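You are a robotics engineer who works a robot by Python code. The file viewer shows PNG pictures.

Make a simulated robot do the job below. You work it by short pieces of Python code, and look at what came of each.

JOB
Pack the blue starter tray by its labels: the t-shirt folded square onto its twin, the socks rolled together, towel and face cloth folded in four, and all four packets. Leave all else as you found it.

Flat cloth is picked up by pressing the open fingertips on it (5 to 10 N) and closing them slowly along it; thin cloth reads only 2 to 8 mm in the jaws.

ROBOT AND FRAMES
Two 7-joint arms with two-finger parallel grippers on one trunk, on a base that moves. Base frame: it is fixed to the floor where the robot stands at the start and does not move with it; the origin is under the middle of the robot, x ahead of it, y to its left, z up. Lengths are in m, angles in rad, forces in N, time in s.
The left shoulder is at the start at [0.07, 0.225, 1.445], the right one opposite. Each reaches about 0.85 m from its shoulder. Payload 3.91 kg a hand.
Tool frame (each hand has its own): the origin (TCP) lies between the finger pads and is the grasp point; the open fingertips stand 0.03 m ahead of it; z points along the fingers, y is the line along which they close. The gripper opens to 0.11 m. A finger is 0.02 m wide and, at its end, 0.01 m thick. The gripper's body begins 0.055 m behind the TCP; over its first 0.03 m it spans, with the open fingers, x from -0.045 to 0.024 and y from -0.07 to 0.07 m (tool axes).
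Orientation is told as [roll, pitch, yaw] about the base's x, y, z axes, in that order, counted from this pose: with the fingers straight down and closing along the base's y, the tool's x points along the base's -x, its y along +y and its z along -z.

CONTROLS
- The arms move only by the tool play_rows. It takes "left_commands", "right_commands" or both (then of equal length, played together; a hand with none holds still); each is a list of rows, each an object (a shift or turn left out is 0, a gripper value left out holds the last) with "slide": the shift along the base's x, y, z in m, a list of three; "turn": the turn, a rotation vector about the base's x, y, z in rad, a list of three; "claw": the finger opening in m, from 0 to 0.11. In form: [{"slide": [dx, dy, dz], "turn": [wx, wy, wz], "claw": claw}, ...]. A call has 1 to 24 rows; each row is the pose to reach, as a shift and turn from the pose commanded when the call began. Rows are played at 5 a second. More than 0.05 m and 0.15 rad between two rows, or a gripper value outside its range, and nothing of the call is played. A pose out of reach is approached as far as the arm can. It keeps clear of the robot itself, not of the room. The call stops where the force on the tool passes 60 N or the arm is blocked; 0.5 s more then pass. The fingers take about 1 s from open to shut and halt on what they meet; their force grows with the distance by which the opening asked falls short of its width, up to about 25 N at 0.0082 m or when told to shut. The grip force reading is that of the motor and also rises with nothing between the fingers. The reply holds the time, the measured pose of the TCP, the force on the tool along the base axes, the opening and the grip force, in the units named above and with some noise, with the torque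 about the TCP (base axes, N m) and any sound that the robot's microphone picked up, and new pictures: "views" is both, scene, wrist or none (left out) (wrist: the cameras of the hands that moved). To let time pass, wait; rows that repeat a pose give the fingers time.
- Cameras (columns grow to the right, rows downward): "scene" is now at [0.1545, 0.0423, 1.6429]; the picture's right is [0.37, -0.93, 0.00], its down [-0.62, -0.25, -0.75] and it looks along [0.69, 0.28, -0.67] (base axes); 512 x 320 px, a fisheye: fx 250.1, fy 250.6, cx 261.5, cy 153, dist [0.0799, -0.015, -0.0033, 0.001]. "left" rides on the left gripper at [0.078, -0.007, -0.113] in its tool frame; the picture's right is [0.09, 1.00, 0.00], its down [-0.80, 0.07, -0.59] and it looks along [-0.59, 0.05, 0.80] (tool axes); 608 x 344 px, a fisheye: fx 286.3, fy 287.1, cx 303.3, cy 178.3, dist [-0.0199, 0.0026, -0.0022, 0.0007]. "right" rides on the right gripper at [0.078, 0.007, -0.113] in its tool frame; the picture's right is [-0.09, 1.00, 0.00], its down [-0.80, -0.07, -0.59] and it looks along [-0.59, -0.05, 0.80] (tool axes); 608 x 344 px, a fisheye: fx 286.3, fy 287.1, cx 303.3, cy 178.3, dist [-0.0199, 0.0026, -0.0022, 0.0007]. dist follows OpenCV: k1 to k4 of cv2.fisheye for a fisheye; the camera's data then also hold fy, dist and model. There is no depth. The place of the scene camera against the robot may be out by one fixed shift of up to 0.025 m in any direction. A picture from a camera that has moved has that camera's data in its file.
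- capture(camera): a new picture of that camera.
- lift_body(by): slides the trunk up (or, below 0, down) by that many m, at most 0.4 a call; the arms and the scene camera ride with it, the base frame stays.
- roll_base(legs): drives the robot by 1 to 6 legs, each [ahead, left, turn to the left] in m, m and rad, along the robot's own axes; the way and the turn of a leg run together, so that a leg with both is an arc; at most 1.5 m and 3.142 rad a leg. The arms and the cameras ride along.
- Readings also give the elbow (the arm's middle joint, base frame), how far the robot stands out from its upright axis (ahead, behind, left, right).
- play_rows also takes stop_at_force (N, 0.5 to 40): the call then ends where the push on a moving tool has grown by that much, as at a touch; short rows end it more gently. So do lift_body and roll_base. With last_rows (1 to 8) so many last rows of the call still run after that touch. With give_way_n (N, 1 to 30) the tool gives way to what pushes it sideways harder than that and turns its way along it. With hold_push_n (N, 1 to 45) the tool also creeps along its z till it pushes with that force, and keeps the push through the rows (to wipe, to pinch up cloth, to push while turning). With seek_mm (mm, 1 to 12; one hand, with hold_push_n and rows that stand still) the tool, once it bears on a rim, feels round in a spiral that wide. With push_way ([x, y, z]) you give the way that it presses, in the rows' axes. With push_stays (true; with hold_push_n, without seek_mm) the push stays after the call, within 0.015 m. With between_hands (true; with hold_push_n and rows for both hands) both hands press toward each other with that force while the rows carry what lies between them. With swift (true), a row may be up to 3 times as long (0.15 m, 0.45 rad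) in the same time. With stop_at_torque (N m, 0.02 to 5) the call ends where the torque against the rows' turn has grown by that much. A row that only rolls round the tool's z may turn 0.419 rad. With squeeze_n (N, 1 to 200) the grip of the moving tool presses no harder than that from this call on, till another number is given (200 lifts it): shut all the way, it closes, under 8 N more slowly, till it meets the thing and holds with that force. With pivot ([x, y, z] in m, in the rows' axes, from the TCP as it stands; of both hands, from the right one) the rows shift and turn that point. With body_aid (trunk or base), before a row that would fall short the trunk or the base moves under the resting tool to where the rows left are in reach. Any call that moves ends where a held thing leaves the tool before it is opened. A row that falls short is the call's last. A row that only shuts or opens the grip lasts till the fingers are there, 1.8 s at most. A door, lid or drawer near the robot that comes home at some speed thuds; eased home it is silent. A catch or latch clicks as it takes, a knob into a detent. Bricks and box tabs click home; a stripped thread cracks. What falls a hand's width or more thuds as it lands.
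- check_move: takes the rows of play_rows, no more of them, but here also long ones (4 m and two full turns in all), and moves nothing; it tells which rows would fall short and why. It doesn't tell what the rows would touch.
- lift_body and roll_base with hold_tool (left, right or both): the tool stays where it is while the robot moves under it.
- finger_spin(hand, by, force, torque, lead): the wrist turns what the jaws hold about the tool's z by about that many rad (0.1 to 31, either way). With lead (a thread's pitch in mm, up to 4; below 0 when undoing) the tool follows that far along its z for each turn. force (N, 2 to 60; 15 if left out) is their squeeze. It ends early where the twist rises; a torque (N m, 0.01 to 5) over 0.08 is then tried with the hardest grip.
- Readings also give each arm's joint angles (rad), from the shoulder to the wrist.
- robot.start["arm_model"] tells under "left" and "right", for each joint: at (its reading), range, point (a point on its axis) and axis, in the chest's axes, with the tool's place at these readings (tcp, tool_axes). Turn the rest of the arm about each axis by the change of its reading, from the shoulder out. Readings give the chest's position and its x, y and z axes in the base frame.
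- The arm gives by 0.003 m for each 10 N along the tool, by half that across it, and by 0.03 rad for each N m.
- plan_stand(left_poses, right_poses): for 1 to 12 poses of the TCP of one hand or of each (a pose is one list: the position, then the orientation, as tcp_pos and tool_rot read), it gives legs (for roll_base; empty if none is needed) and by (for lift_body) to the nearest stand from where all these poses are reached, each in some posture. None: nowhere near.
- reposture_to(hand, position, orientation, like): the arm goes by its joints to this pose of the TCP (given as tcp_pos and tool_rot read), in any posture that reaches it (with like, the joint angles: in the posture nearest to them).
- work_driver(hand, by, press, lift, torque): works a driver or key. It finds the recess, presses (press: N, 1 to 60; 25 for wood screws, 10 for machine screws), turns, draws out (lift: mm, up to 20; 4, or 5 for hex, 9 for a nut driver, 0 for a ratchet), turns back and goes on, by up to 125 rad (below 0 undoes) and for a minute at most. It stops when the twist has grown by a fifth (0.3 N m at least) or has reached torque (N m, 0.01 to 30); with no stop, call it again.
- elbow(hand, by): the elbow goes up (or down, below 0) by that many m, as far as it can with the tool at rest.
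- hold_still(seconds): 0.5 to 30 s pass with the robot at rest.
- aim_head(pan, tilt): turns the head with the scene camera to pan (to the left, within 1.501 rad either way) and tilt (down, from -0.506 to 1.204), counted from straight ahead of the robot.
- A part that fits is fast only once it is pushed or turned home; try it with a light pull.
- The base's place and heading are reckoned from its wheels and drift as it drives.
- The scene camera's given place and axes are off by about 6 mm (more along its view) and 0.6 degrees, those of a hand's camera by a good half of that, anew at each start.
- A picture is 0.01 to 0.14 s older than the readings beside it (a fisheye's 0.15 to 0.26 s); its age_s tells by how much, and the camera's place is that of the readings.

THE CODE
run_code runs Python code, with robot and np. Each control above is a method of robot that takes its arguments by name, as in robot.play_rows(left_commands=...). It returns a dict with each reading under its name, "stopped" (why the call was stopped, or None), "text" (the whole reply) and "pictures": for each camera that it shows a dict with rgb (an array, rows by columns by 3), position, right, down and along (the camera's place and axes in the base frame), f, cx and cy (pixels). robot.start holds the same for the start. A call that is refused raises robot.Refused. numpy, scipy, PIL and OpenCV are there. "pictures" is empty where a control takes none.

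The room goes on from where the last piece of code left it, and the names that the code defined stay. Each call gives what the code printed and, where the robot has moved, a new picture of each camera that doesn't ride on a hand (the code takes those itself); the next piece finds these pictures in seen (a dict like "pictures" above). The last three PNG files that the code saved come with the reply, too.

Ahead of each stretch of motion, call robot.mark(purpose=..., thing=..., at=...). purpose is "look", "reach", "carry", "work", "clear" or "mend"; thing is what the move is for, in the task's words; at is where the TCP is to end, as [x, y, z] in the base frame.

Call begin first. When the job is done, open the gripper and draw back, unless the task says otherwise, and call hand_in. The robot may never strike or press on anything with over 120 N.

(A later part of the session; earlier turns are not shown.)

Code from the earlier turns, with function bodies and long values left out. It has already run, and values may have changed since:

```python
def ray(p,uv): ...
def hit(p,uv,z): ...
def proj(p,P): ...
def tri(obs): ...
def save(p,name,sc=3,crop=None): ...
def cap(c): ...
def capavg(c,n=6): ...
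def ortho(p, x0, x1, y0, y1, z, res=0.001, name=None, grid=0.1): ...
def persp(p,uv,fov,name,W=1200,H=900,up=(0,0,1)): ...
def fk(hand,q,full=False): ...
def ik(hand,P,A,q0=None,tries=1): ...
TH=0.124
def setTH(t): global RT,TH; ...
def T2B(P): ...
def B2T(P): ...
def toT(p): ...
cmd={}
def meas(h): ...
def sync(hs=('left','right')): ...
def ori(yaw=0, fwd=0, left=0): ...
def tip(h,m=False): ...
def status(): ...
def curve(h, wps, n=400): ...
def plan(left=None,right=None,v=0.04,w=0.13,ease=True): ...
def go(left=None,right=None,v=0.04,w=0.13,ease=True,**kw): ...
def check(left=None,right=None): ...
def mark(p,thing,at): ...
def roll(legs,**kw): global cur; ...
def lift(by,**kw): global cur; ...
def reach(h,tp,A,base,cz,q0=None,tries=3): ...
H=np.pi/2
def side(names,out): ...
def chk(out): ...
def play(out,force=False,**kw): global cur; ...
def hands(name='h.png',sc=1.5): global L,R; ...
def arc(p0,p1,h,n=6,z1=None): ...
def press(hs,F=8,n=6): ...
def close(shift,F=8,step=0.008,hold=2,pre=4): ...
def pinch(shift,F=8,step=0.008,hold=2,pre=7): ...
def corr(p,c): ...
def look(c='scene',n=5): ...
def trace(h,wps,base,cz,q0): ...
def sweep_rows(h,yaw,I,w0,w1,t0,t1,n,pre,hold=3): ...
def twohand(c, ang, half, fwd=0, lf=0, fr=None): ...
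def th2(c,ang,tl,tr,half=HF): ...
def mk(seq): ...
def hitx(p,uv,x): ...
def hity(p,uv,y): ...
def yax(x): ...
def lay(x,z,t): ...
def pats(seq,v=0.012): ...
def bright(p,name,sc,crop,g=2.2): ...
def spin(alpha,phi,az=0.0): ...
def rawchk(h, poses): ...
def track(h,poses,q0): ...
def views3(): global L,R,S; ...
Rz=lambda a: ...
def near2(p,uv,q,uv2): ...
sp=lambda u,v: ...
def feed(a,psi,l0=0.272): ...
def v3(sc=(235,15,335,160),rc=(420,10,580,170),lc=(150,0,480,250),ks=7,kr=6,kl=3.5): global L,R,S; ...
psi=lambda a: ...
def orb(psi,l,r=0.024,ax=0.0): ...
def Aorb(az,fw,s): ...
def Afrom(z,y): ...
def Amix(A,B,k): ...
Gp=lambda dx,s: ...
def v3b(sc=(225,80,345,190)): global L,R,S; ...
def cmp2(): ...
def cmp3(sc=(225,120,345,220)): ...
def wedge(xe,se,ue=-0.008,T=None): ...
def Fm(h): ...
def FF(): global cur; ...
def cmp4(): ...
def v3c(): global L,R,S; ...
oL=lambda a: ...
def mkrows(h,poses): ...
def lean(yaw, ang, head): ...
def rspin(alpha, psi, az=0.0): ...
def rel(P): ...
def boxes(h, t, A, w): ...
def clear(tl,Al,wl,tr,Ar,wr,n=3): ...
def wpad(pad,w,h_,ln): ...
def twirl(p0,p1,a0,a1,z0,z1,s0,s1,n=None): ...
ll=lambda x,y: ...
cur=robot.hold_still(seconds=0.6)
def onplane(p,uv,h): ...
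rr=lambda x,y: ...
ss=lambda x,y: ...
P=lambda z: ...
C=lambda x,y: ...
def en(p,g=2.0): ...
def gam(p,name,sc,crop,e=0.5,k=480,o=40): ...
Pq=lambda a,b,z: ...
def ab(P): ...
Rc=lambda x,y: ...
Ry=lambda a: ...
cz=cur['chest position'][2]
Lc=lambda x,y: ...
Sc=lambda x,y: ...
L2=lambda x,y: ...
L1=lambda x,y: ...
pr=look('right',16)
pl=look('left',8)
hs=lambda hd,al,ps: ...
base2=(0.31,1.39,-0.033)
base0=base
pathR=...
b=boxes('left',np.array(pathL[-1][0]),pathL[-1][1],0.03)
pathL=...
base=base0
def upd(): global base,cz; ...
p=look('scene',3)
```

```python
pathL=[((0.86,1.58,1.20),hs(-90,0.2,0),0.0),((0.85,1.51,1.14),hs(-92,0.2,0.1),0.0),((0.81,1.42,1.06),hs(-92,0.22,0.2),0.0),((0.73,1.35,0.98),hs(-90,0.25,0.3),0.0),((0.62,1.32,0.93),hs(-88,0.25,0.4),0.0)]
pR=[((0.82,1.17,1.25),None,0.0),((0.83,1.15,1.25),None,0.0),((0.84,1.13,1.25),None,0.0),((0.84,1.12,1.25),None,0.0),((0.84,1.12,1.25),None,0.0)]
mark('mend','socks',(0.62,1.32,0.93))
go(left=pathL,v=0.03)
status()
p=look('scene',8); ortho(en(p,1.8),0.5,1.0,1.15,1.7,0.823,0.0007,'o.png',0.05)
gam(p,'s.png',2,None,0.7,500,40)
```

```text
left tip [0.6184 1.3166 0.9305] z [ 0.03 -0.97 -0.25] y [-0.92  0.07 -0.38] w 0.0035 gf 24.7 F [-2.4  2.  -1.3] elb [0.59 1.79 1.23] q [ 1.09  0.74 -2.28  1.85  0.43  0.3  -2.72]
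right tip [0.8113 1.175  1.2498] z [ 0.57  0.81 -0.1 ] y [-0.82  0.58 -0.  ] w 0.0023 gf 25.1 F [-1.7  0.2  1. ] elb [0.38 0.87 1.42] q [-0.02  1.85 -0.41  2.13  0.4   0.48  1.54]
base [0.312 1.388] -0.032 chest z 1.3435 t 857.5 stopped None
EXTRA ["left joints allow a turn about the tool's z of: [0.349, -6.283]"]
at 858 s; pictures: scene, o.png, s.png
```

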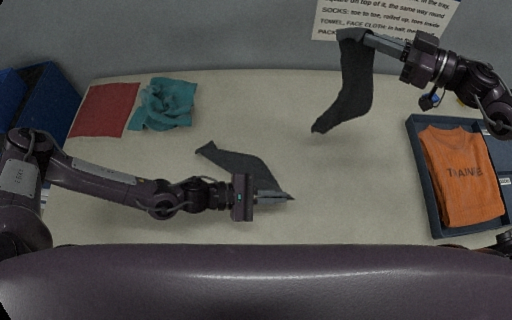

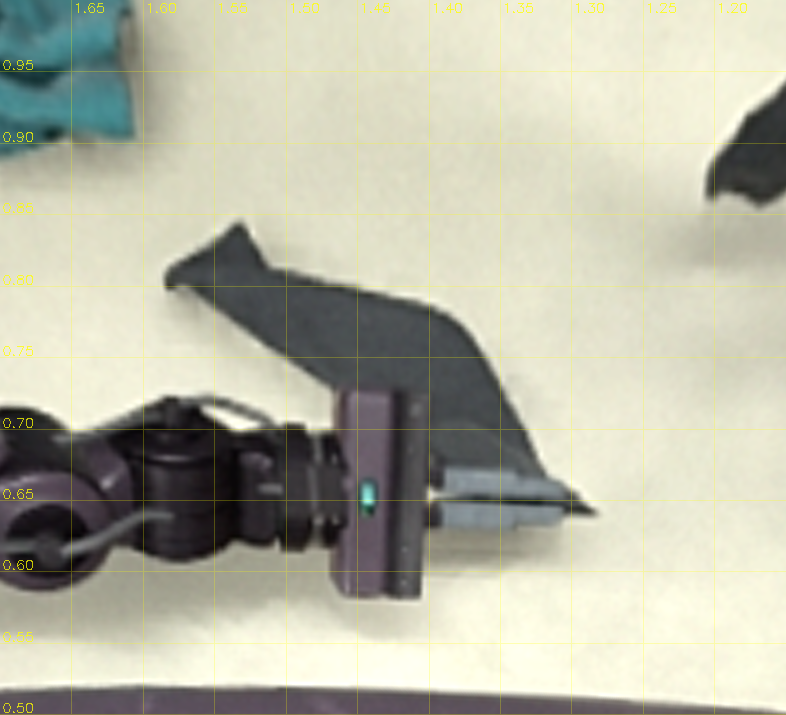

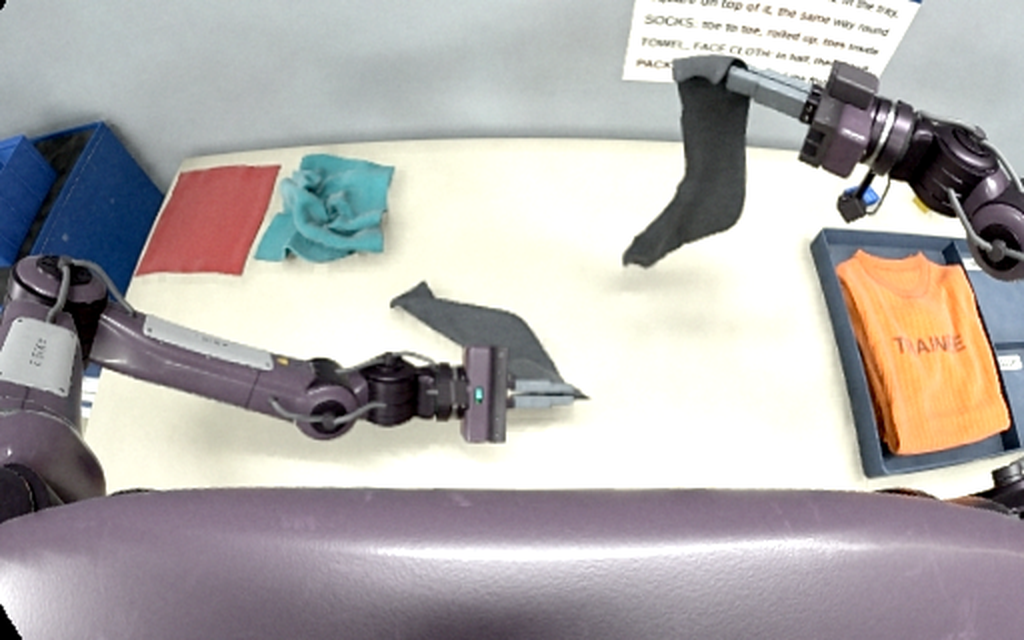

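```python
mark('mend','socks',(0.575,1.30,0.895))
pa=[((0.595,1.305,0.91),hs(-75,0.28,0.3),0.0),((0.575,1.30,0.895),hs(-62,0.3,0.2),0.0)]
for r in track('left',[x[:2] for x in pa],cur['left_joint angles']): print(np.round(r[0],2),round(r[1],4),np.round(r[2],2))
go(left=pa,v=0.03)
status()
p=look('scene',16); gam(p,'s.png',8,(185,130,315,230),0.8,800,70)
pl=look('left',8); gam(pl,'l.png',1.6,None,0.6,380,30)
```

```text
[ 0.87  0.71 -2.24  1.89  0.6   0.04 -2.73] 0.0 [0.57 1.79 1.18]
[ 0.64  0.64 -2.19  1.88  0.83 -0.13 -2.77] 0.0 [0.53 1.77 1.14]
left tip [0.5743 1.2992 0.8947] z [ 0.45 -0.84 -0.3 ] y [-0.89 -0.4  -0.19] w 0.0035 gf 24.1 F [-2.3  1.3 -0.3] elb [0.53 1.77 1.14] q [ 0.64  0.64 -2.2   1.88  0.83 -0.13 -2.78]
right tip [0.8111 1.175  1.2499] z [ 0.57  0.81 -0.1 ] y [-0.82  0.57 -0.  ] w 0.0023 gf 24.9 F [-2.6 -1.   0.9] elb [0.38 0.87 1.42] q [-0.02  1.85 -0.4   2.13  0.4   0.48  1.54]
base [0.312 1.388] -0.032 chest z 1.3437 t 860.0 stopped None
EXTRA ["left joints allow a turn about the tool's z of: [0.349, -6.283]"]
at 860 s; pictures: scene, s.png, l.png
```

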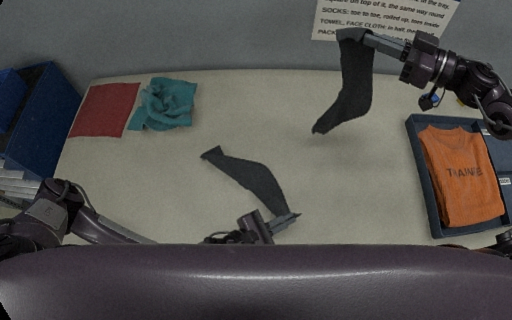

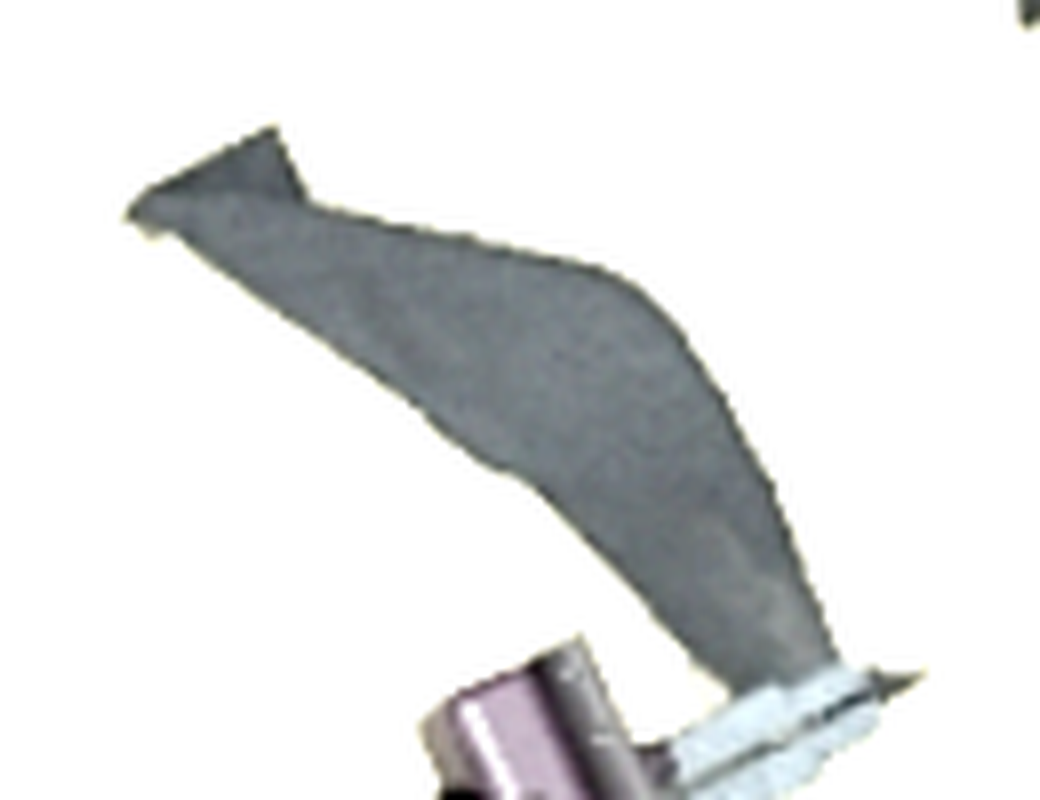

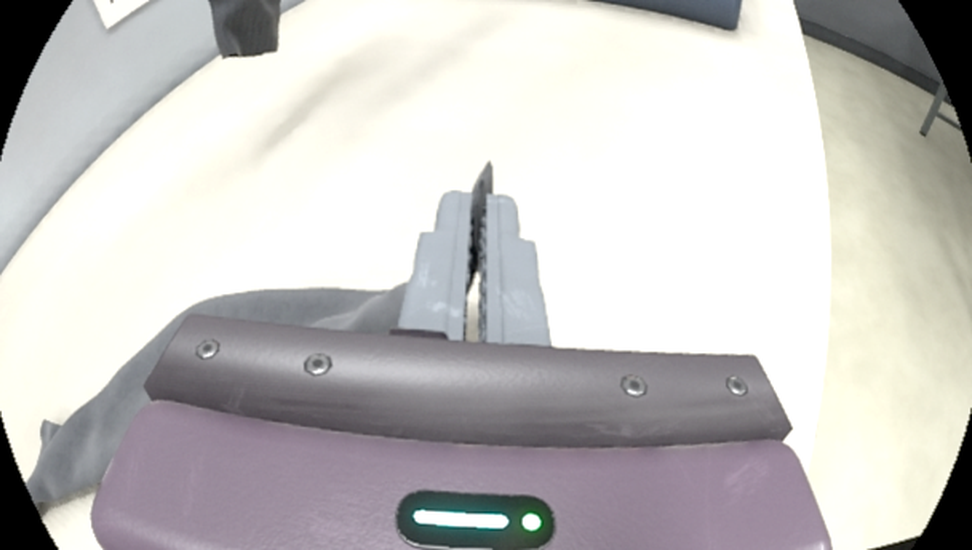

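```python
ortho(en(p,1.8),0.5,0.95,1.2,1.7,0.825,0.0006,'o.png',0.05)
gam(p,'s.png',8,(295,20,395,145),0.8,800,70)
gam(pl,'l.png',8,(115,0,195,50),0.8,500,40)
```

```text
at 860 s; pictures: o.png, s.png, l.png
```

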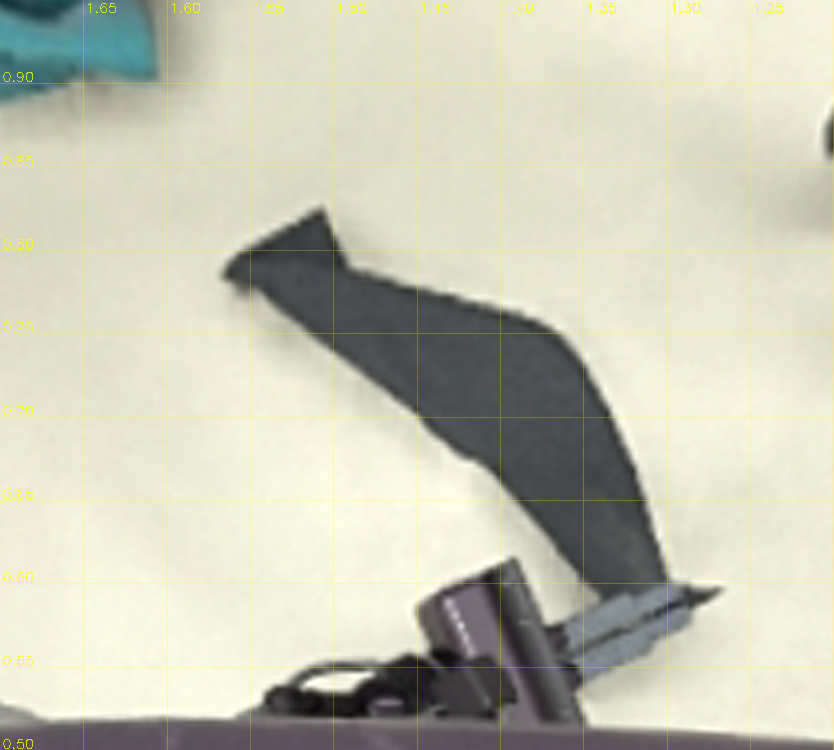

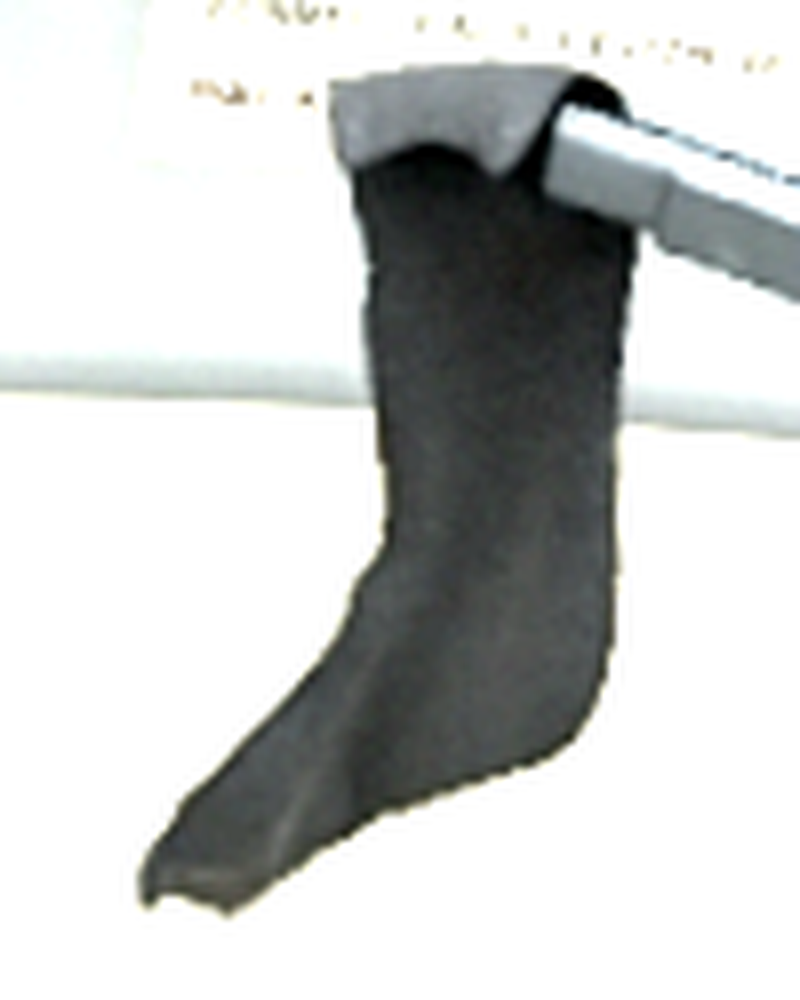

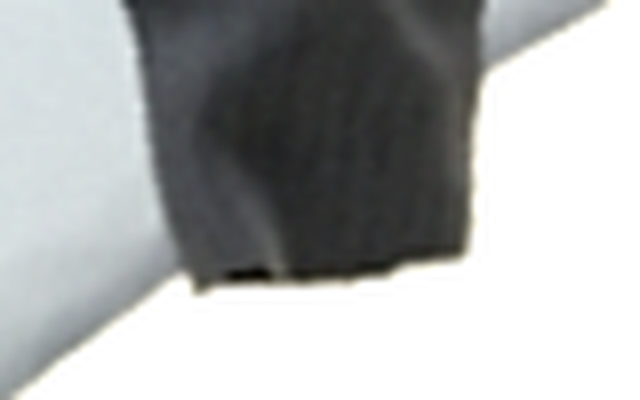

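```python
Sc=lambda x,y:(295+x/8-0.5,20+y/8-0.5); Lc=lambda x,y:(115+x/8-0.5,y/8-0.5)
tr=tip('right')
for nm,a,b in [('c1',(197,290),(148,905)),('c2',(467,255),(230,915))]:
    P_,e=near2(pl,Lc(*a),p,Sc(*b)); d=P_-tr; h_=np.radians(55)
    print(nm,np.round(P_,3),round(e,3),'along',round(d[0]*np.cos(h_)+d[1]*np.sin(h_),3),'leftof',round(-d[0]*np.sin(h_)+d[1]*np.cos(h_),3),'dz',round(d[2],3))
pathR=[((0.82,1.33,1.25),hs(80,0.1,np.pi),0.0),((0.82,1.46,1.21),hs(100,0.1,np.pi),0.0),((0.79,1.45,1.14),hs(108,0.1,np.pi),0.0),((0.72,1.39,1.06),hs(115,0.15,2.9),0.0),((0.66,1.32,0.97),hs(118,0.2,2.5),0.0),((0.625,1.285,0.915),hs(118,0.28,2.2),0.0)]
for r in track('right',[x[:2] for x in pathR],cur['right_joint angles']): print(np.round(r[0],2),round(r[1],4),np.round(r[2],2))
for x in pathR[-2:]:
    print(clear(tip('left'),cmd['left'][1],0.004,x[0],x[1],0.003)); b=boxes('right',np.array(x[0]),x[1],0.003); print({k:round(b[k][:,2].min(),3) for k in b})
```

```text
c1 [0.803 1.231 0.924] 0.01 along 0.037 leftof 0.038 dz -0.326
c2 [0.808 1.19  0.902] 0.002 along 0.007 leftof 0.01 dz -0.348
[-0.94  2.31  0.42  1.87  0.74  0.56  1.76] 0.0 [0.54 0.94 1.45]
[-1.12  2.54  0.69  1.75  0.63  0.65  1.75] 0.0592 [0.6  0.99 1.44]
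[-1.12  2.54  0.57  1.81  0.64  0.73  1.61] 0.0922 [0.6  0.99 1.44]
[-1.12  2.54  0.36  1.87  0.64  0.85  1.13] 0.0908 [0.6  0.99 1.44]
[-1.12  2.54  0.14  1.93  0.58  0.9   0.44] 0.1069 [0.6  0.98 1.43]
[-1.12  2.48  0.07  1.97  0.4   0.86 -0.09] 0.1176 [0.59 0.97 1.43]
[(0.087, 'Lf2', 'Rf1'), (0.094, 'Lbody', 'Rf1'), (0.095, 'Lbody', 'Rf2')]
{'f1': np.float64(0.955), 'f2': np.float64(0.963), 'body': np.float64(0.927), 'wrist': np.float64(0.942), 'cam': np.float64(0.907)}
[(0.037, 'Lf2', 'Rf1'), (0.04, 'Lf2', 'Rf2'), (0.044, 'Lf1', 'Rf1')]
{'f1': np.float64(0.9), 'f2': np.float64(0.911), 'body': np.float64(0.871), 'wrist': np.float64(0.899), 'cam': np.float64(0.88)}
at 860 s; pictures: none, as the robot has not moved
```

```python
pathR=[((0.83,1.36,1.25),hs(78,0.1,np.pi),0.0),((0.825,1.58,1.21),hs(98,0.1,np.pi),0.0),((0.815,1.585,1.165),hs(102,0.1,np.pi),0.0),((0.775,1.53,1.125),hs(108,0.12,3.05),0.0),((0.72,1.45,1.06),hs(114,0.15,2.9),0.0),((0.66,1.36,0.975),hs(118,0.2,2.5),0.0)]
for x in pathR[-2:]: print(clear(tip('left'),cmd['left'][1],0.004,x[0],x[1],0.003))
pl_=plan(None,pathR,v=0.03); t=chk(pl_); print(t)
```

```text
[(0.137, 'Lbody', 'Rbody'), (0.154, 'Lbody', 'Rf1'), (0.167, 'Lbody', 'Rf2')]
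[(0.065, 'Lbody', 'Rf1'), (0.071, 'Lbody', 'Rf2'), (0.092, 'Lf2', 'Rf1')]
every row is in reach
at 860 s; pictures: scene
```

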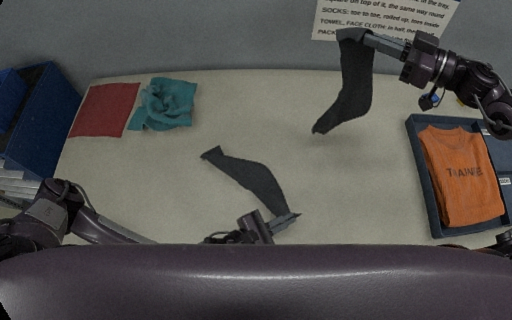

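```python
pathR[4]=((0.73,1.435,1.06),hs(114,0.15,2.9),0.0); pathR[5]=((0.672,1.335,0.97),hs(118,0.2,2.5),0.0)
mark('mend','socks',(0.672,1.335,0.97))
go(right=pathR[:2],v=0.03)
go(right=pathR[2:],v=0.025)
status()
p=look('scene',10); ortho(en(p,1.9),0.5,0.95,1.2,1.7,0.825,0.0006,'o.png',0.05)
pl=look('left',8); gam(pl,'l.png',1.6,None,0.6,380,30)
```

```text
left tip [0.5744 1.2999 0.8953] z [ 0.45 -0.84 -0.3 ] y [-0.89 -0.4  -0.19] w 0.0035 gf 24.6 F [-3.1  0.9  1.3] elb [0.53 1.77 1.14] q [ 0.64  0.64 -2.2   1.89  0.84 -0.13 -2.78]
right tip [0.6708 1.333  0.9711] z [-0.46  0.86 -0.2 ] y [-0.65 -0.48 -0.58] w 0.0023 gf 25.6 F [-1.8  1.4  1.4] elb [0.57 0.97 1.23] q [ 1.08  0.74 -1.71  1.41 -0.84  1.08 -0.44]
base [0.312 1.388] -0.032 chest z 1.3432 t 869.3 stopped None
EXTRA ["right joints allow a turn about the tool's z of: [3.84, -3.491]"]
at 870 s; pictures: scene, o.png, l.png
```

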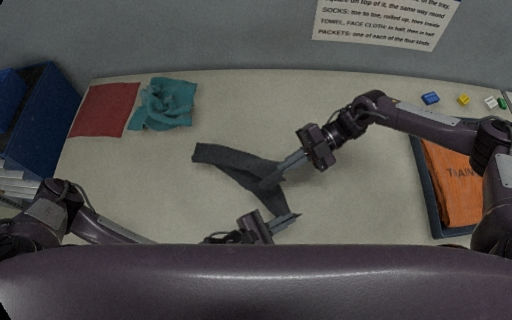

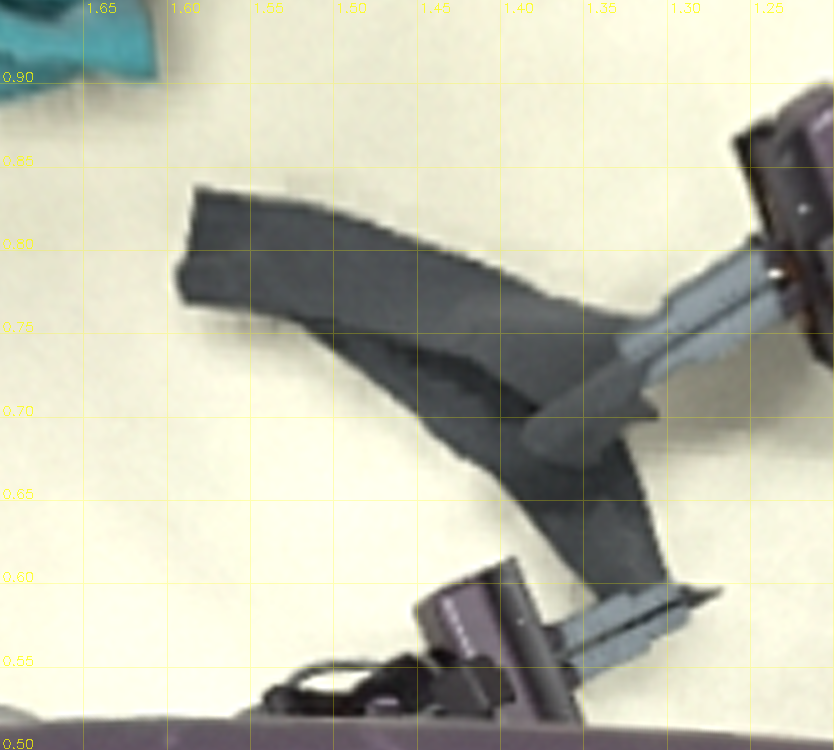

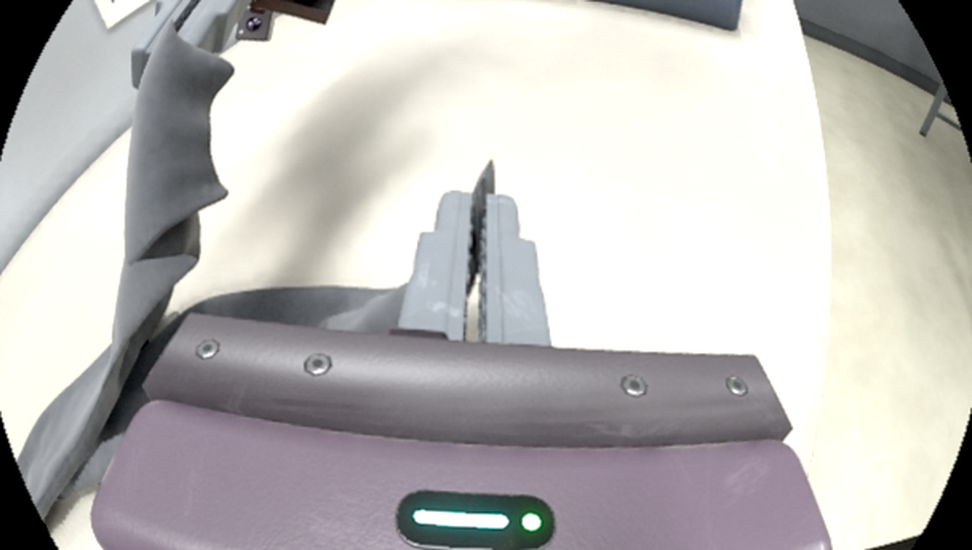

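```python
AL5=hs(-62,0.6,0.3)
b=boxes('left',np.array((0.556,1.292,0.842)),AL5,0.036); print({k:round(b[k][:,2].min(),3) for k in b})
pa=[((0.556,1.292,0.842),AL5,0.0)]
print(chk(plan(pa)))
mark('mend','socks',(0.556,1.292,0.842))
go(left=pa,v=0.025)
go(left=[((0.556,1.292,0.843),AL5,0.02),((0.556,1.292,0.845),AL5,0.036),((0.552,1.292,0.862),AL5,0.04),((0.545,1.31,0.90),hs(-65,0.7,0.1),0.04),((0.56,1.42,0.96),hs(-75,0.8,-0.5),0.04)],v=0.025,squeeze_n=25)
status()
p=look('scene',10); ortho(en(p,1.9),0.5,0.95,1.2,1.7,0.825,0.0006,'o.png',0.05)
pl=look('left',8); gam(pl,'l.png',1.6,None,0.6,380,30)
```

```text
{'f1': np.float64(0.827), 'f2': np.float64(0.839), 'body': np.float64(0.837), 'wrist': np.float64(0.877), 'cam': np.float64(0.961)}
every row is in reach
left tip [0.56   1.4195 0.96  ] z [ 0.18 -0.67 -0.72] y [-0.76 -0.56  0.33] w 0.0406 gf 0.0 F [-0.9  1.2 -0.1] elb [0.48 1.89 1.28] q [ 1.    1.27 -2.    2.47 -0.16 -0.39 -1.88]
right tip [0.6708 1.3337 0.9706] z [-0.46  0.86 -0.2 ] y [-0.65 -0.48 -0.58] w 0.0023 gf 24.7 F [-2.6  0.5  0. ] elb [0.57 0.97 1.23] q [ 1.08  0.74 -1.71  1.41 -0.84  1.08 -0.44]
base [0.312 1.388] -0.032 chest z 1.3432 t 874.5 stopped None
EXTRA ["left joints allow a turn about the tool's z of: [1.047, -4.887]"]
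at 874 s; pictures: scene, o.png, l.png
```

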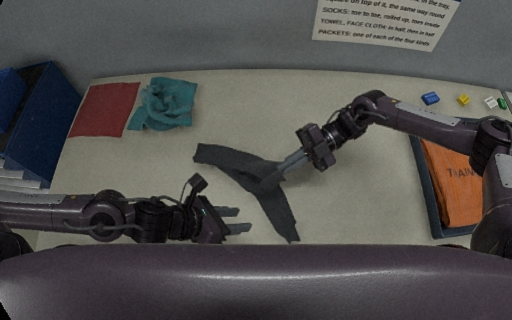

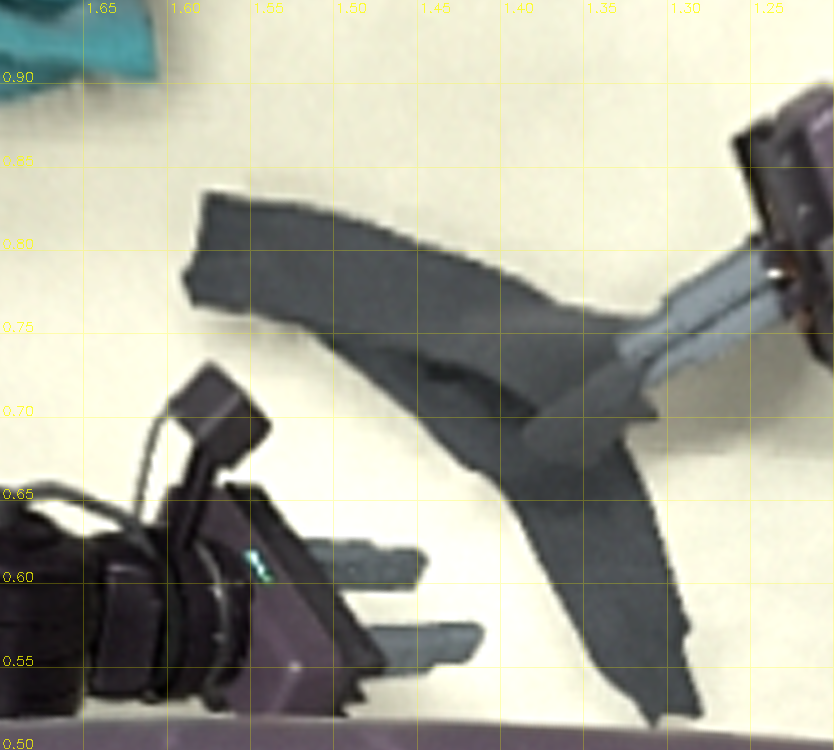

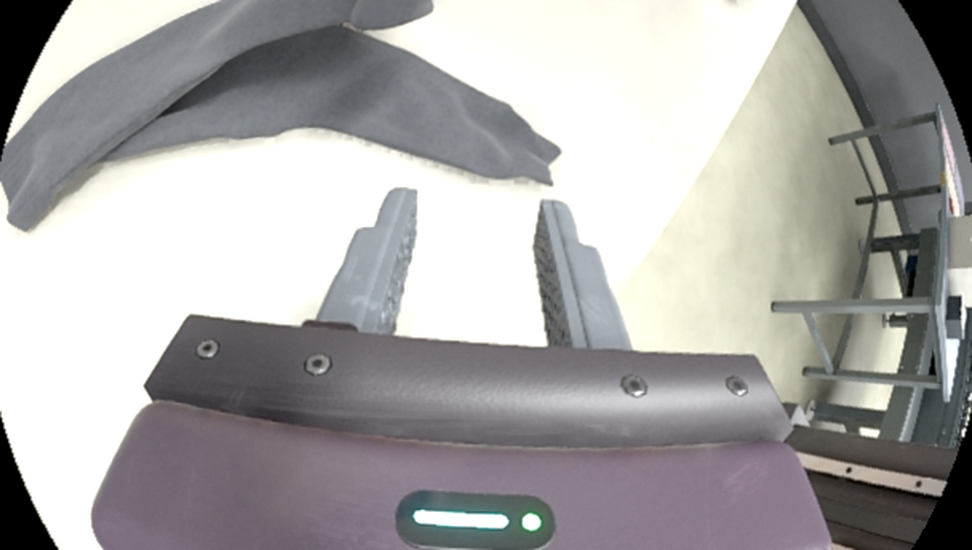

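```python
pathR=[((0.615,1.312,0.92),hs(114,0.3,2.2),0.0),((0.556,1.300,0.866),hs(108,0.45,2.0),0.0)]
for w in (0.003,0.03):
    b=boxes('right',np.array(pathR[-1][0]),pathR[-1][1],w); print({k:round(b[k][:,2].min(),3) for k in b})
print(clear(tip('left'),cmd['left'][1],0.04,pathR[-1][0],pathR[-1][1],0.003))
mark('mend','socks',pathR[-1][0])
go(right=pathR,v=0.022)
status()
p=look('scene',10); ortho(en(p,1.9),0.5,0.95,1.2,1.7,0.825,0.0006,'o.png',0.05)
pl=look('left',8); gam(pl,'l.png',2.4,(0,0,450,200),0.7,430,30)
```

```text
{'f1': np.float64(0.853), 'f2': np.float64(0.863), 'body': np.float64(0.837), 'wrist': np.float64(0.877), 'cam': np.float64(0.871)}
{'f1': np.float64(0.842), 'f2': np.float64(0.875), 'body': np.float64(0.837), 'wrist': np.float64(0.877), 'cam': np.float64(0.871)}
[(0.135, 'Lf1', 'Rf2'), (0.141, 'Lf1', 'Rbody'), (0.146, 'Lf1', 'Rf1')]
left tip [0.5599 1.4191 0.9601] z [ 0.18 -0.67 -0.72] y [-0.76 -0.56  0.33] w 0.0406 gf 0.1 F [-0.9  1.3 -0.3] elb [0.48 1.89 1.28] q [ 1.    1.27 -2.    2.46 -0.16 -0.39 -1.88]
right tip [0.5538 1.2987 0.8673] z [-0.28  0.85 -0.44] y [-0.27 -0.51 -0.82] w 0.0023 gf 25.2 F [-1.4  1.3  1.8] elb [0.49 0.91 1.23] q [ 0.89  1.02 -1.87  1.75 -0.47  0.62 -0.91]
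base [0.312 1.388] -0.032 chest z 1.3434 t 876.6 stopped None
EXTRA ["right joints allow a turn about the tool's z of: [4.189, -2.269]"]
at 877 s; pictures: scene, o.png, l.png
```

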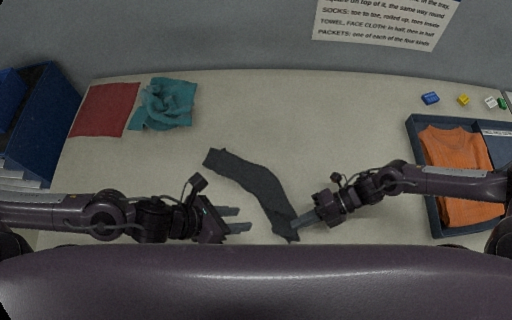

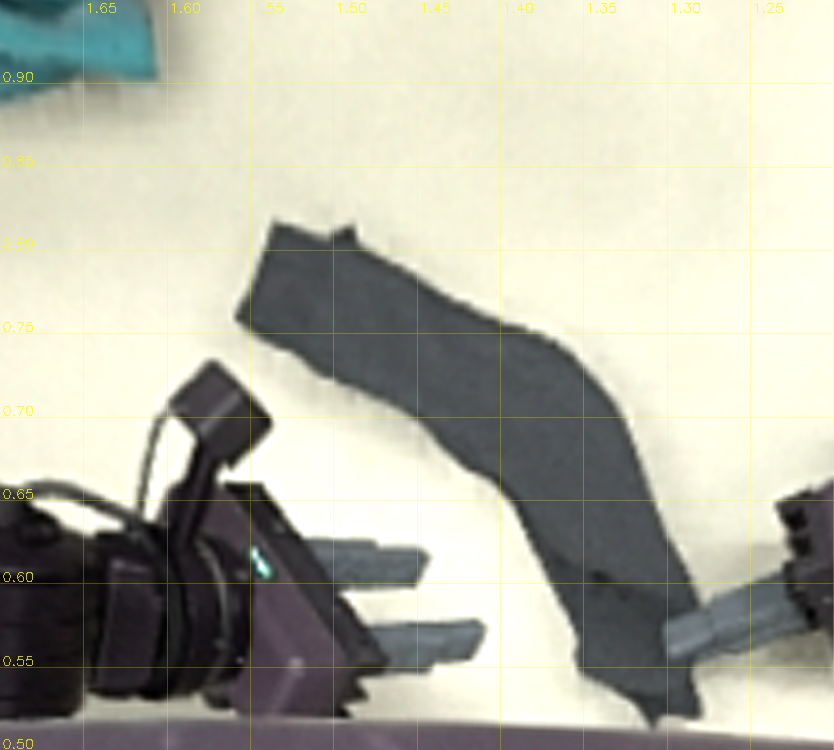

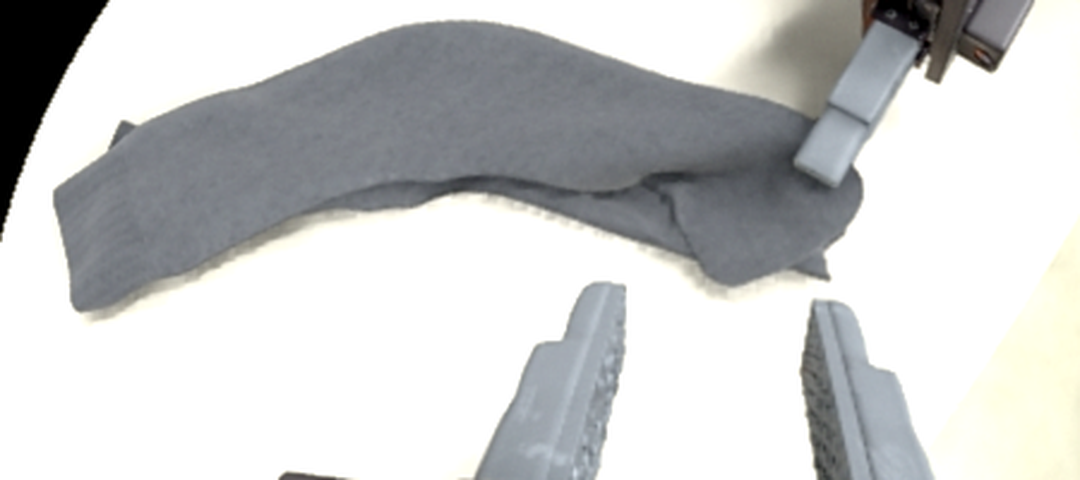

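```python
mark('mend','socks',(0.55,1.24,0.90))
A0=cmd['right'][1]
go(right=[((0.556,1.300,0.864),A0,0.016),((0.552,1.292,0.866),A0,0.028),((0.545,1.265,0.876),A0,0.032)],v=0.015,ease=False,squeeze_n=25)
pathR=[((0.545,1.24,0.90),hs(108,0.5,1.3),0.04),((0.545,1.255,0.895),hs(110,0.55,0.0),0.05)]
go(right=pathR,v=0.03,w=0.145)
roll([[-0.11,0.0,0.0]],hold_tool='both'); upd()
status()
p=look('scene',10); ortho(en(p,1.9),0.45,0.9,1.2,1.7,0.825,0.0006,'o.png',0.05)
pl=look('left',10); gam(pl,'l.png',3,(150,20,450,200),0.7,430,30)
pr=look('right',10); gam(pr,'r.png',3,(150,20,460,220),0.7,430,30)
```

```text
left tip [0.5592 1.4189 0.9596] z [ 0.18 -0.67 -0.72] y [-0.76 -0.56  0.33] w 0.0406 gf 0.1 F [-0.9  1.1 -0.6] elb [0.42 1.87 1.28] q [ 1.19  1.12 -1.87  2.22 -0.37 -0.2  -1.62]
right tip [0.5432 1.2543 0.8954] z [-0.29  0.8  -0.52] y [0.94 0.34 0.  ] w 0.0491 gf 0.1 F [-1.9 -0.3  1.7] elb [0.43 0.92 1.28] q [ 1.26  0.96 -2.06  1.6  -0.54  0.78 -2.82]
base [0.202 1.389] -0.032 chest z 1.3426 t 884.2 stopped None
at 884 s; pictures: scene, o.png, l.png, r.png
```

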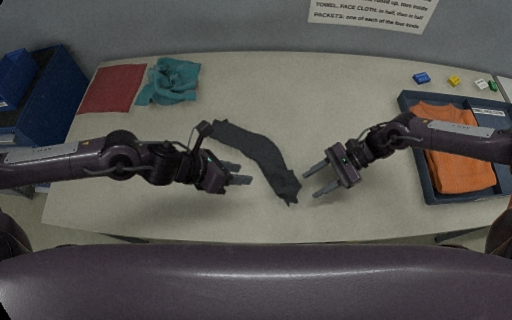

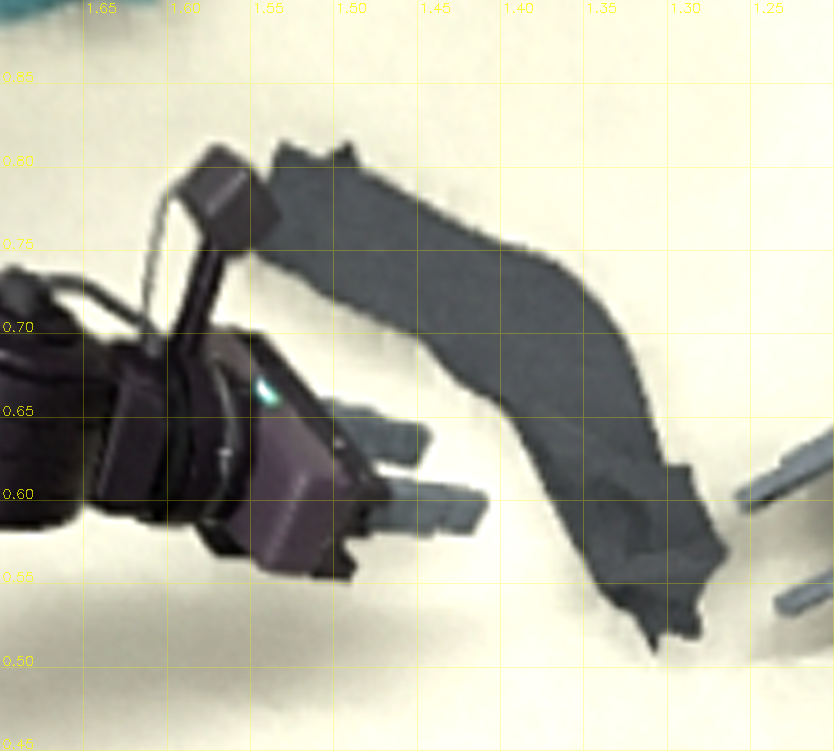

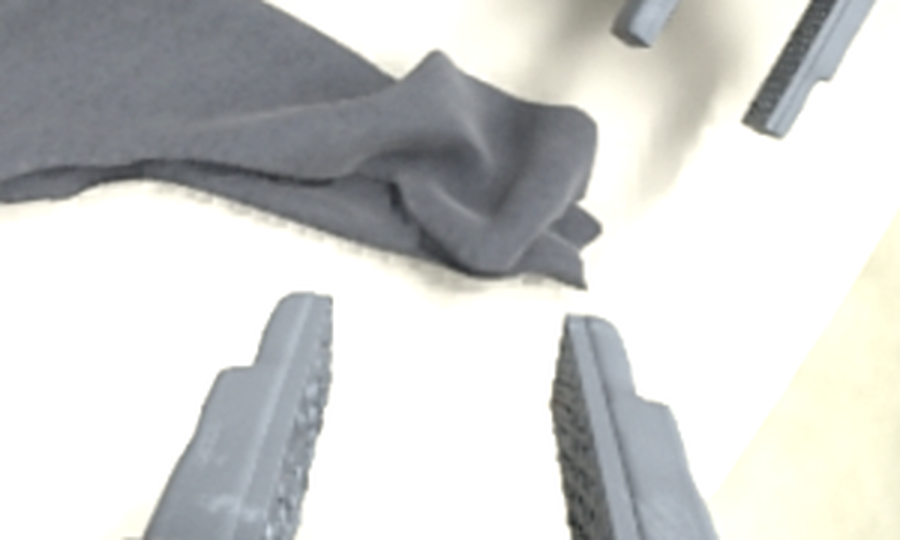

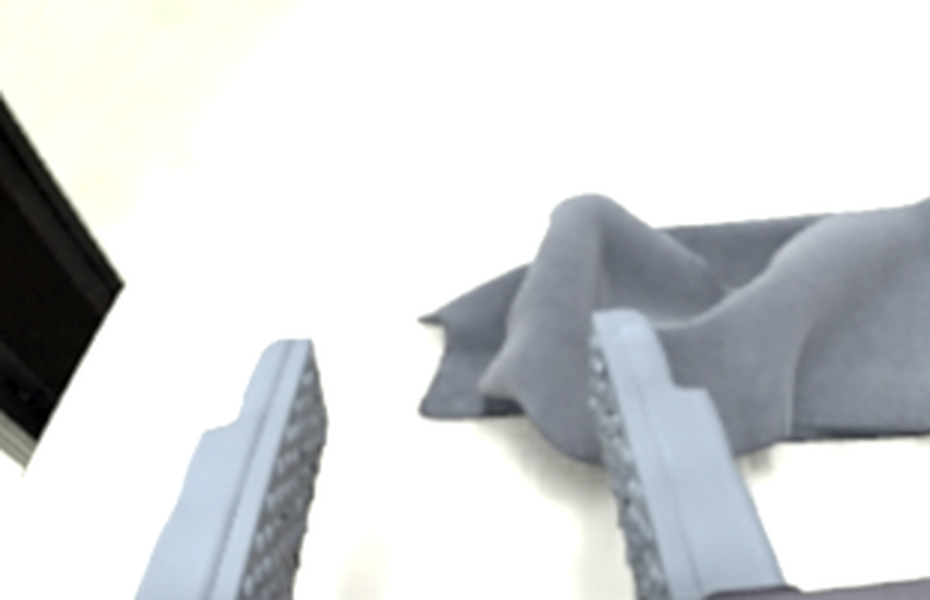

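```python
R3=lambda x,y:(150+x/3-0.5,20+y/3-0.5)
for nm,a,z in [('Btip L',(420,320),0.824),('Btip R',(420,412),0.824),('valley',(690,310),0.83),('edgeL',(800,215),0.824),('edgeR',(850,437),0.824)]: print(nm,np.round(hit(pr,R3(*a),z)[0],3))
f=np.array([np.cos(np.radians(21)),np.sin(np.radians(21)),0]); l=np.array([-f[1],f[0],0])
O=(hit(pr,R3(420,320),0.824)[0]+hit(pr,R3(420,412),0.824)[0])/2; O[2]=0
SL=lambda s,t,z:O+s*f+t*l+[0,0,z]
AP=hs(111,0.55,-0.06)
print(np.round(SL(0.026,0.008,0.83),3)); b=boxes('right',SL(0.026,0.008,0.829),AP,0.06); print({k:round(b[k][:,2].min(),3) for k in b})
print(clear(tip('left'),cmd['left'][1],0.04,SL(0.05,0.008,0.83),AP,0.06))
mark('mend','socks',SL(0.048,0.008,0.829))
go(right=[(SL(0.025,0.004,0.865),AP,0.062),(SL(0.025,0.008,0.834),AP,0.062)],v=0.025)
pr=look('right',6); gam(pr,'r.png',3,(150,20,460,220),0.7,430,30)
pl=look('left',6); gam(pl,'l.png',3,(150,20,450,200),0.7,430,30); status()
```

```text
Btip L [0.51  1.302 0.824]
Btip R [0.52  1.273 0.824]
valley [0.586 1.323 0.83 ]
edgeL [0.616 1.376 0.824]
edgeR [0.64  1.3   0.824]
[0.536 1.304 0.83 ]
{'f1': np.float64(0.822), 'f2': np.float64(0.818), 'body': np.float64(0.832), 'wrist': np.float64(0.863), 'cam': np.float64(0.95)}
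[(0.148, 'Lf1', 'Rcam'), (0.149, 'Lf2', 'Rf1'), (0.153, 'Lf1', 'Rf1')]
left tip [0.5583 1.4193 0.9598] z [ 0.18 -0.67 -0.72] y [-0.76 -0.56  0.33] w 0.0406 gf 0.0 F [ 0.4 -0.8 -0.4] elb [0.42 1.87 1.28] q [ 1.19  1.12 -1.88  2.23 -0.37 -0.2  -1.62]
right tip [0.5342 1.3039 0.8345] z [-0.3   0.8  -0.52] y [0.92 0.38 0.05] w 0.062 gf 0.1 F [-1.4  0.7  2.5] elb [0.46 0.96 1.23] q [ 1.1   0.76 -2.05  1.45 -0.42  0.74 -2.85]
base [0.202 1.389] -0.032 chest z 1.3427 t 885.7 stopped None
EXTRA ["right joints allow a turn about the tool's z of: [6.283, -0.524]"]
at 886 s; pictures: scene, r.png, l.png
```

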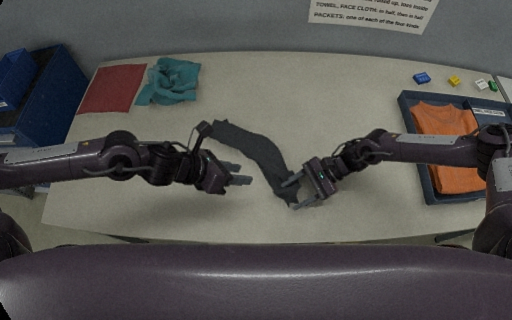

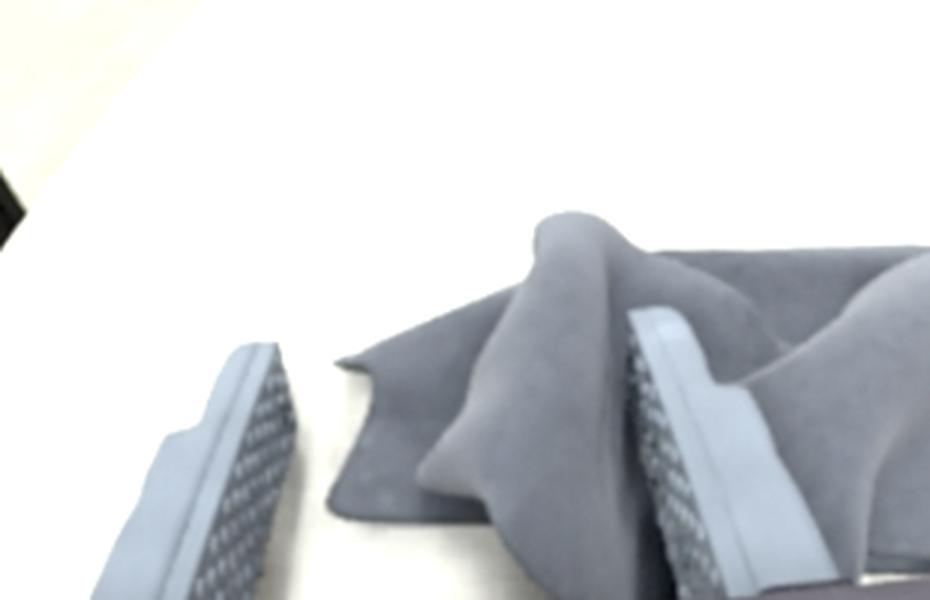

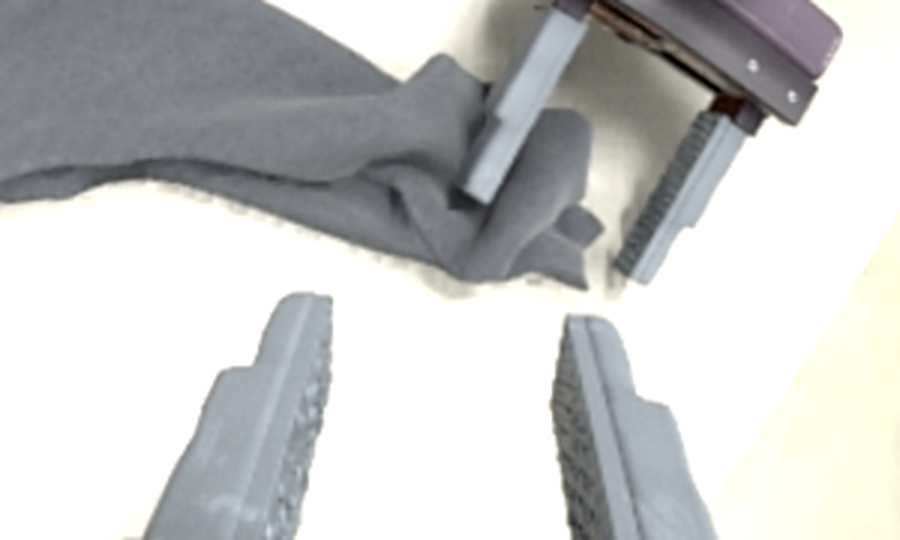

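```python
robot.mark(purpose='mend',thing='socks',at=[float(x) for x in T2B(SL(0.05,0.008,0.845))])
out={'right':[(cmd['right'][0]+[0,0,-0.003],cmd['right'][1],0.062)]}; play(out,force=True,squeeze_n=25)
pinch({'right':0.025*f},F=6,pre=5)
status()
pr=look('right',6); gam(pr,'r.png',3,(150,20,460,220),0.7,430,30)
pl=look('left',6); gam(pl,'l.png',3,(150,20,450,200),0.7,430,30)
```

```text
left tip [0.5581 1.4195 0.9598] z [ 0.18 -0.67 -0.72] y [-0.76 -0.56  0.33] w 0.0406 gf 0.2 F [0.6 1.8 0.5] elb [0.42 1.87 1.28] q [ 1.19  1.12 -1.87  2.22 -0.37 -0.2  -1.62]
right tip [0.5581 1.3122 0.8318] z [-0.31  0.8  -0.52] y [0.92 0.39 0.05] w 0.0055 gf 25.1 F [-2.8 -1.7  7.2] elb [0.47 0.98 1.23] q [ 1.1   0.69 -2.04  1.36 -0.42  0.78 -2.83]
base [0.202 1.389] -0.032 chest z 1.3427 t 890.2 stopped None
EXTRA ["right joints allow a turn about the tool's z of: [6.283, -0.524]"]
at 890 s; pictures: scene, r.png, l.png
```

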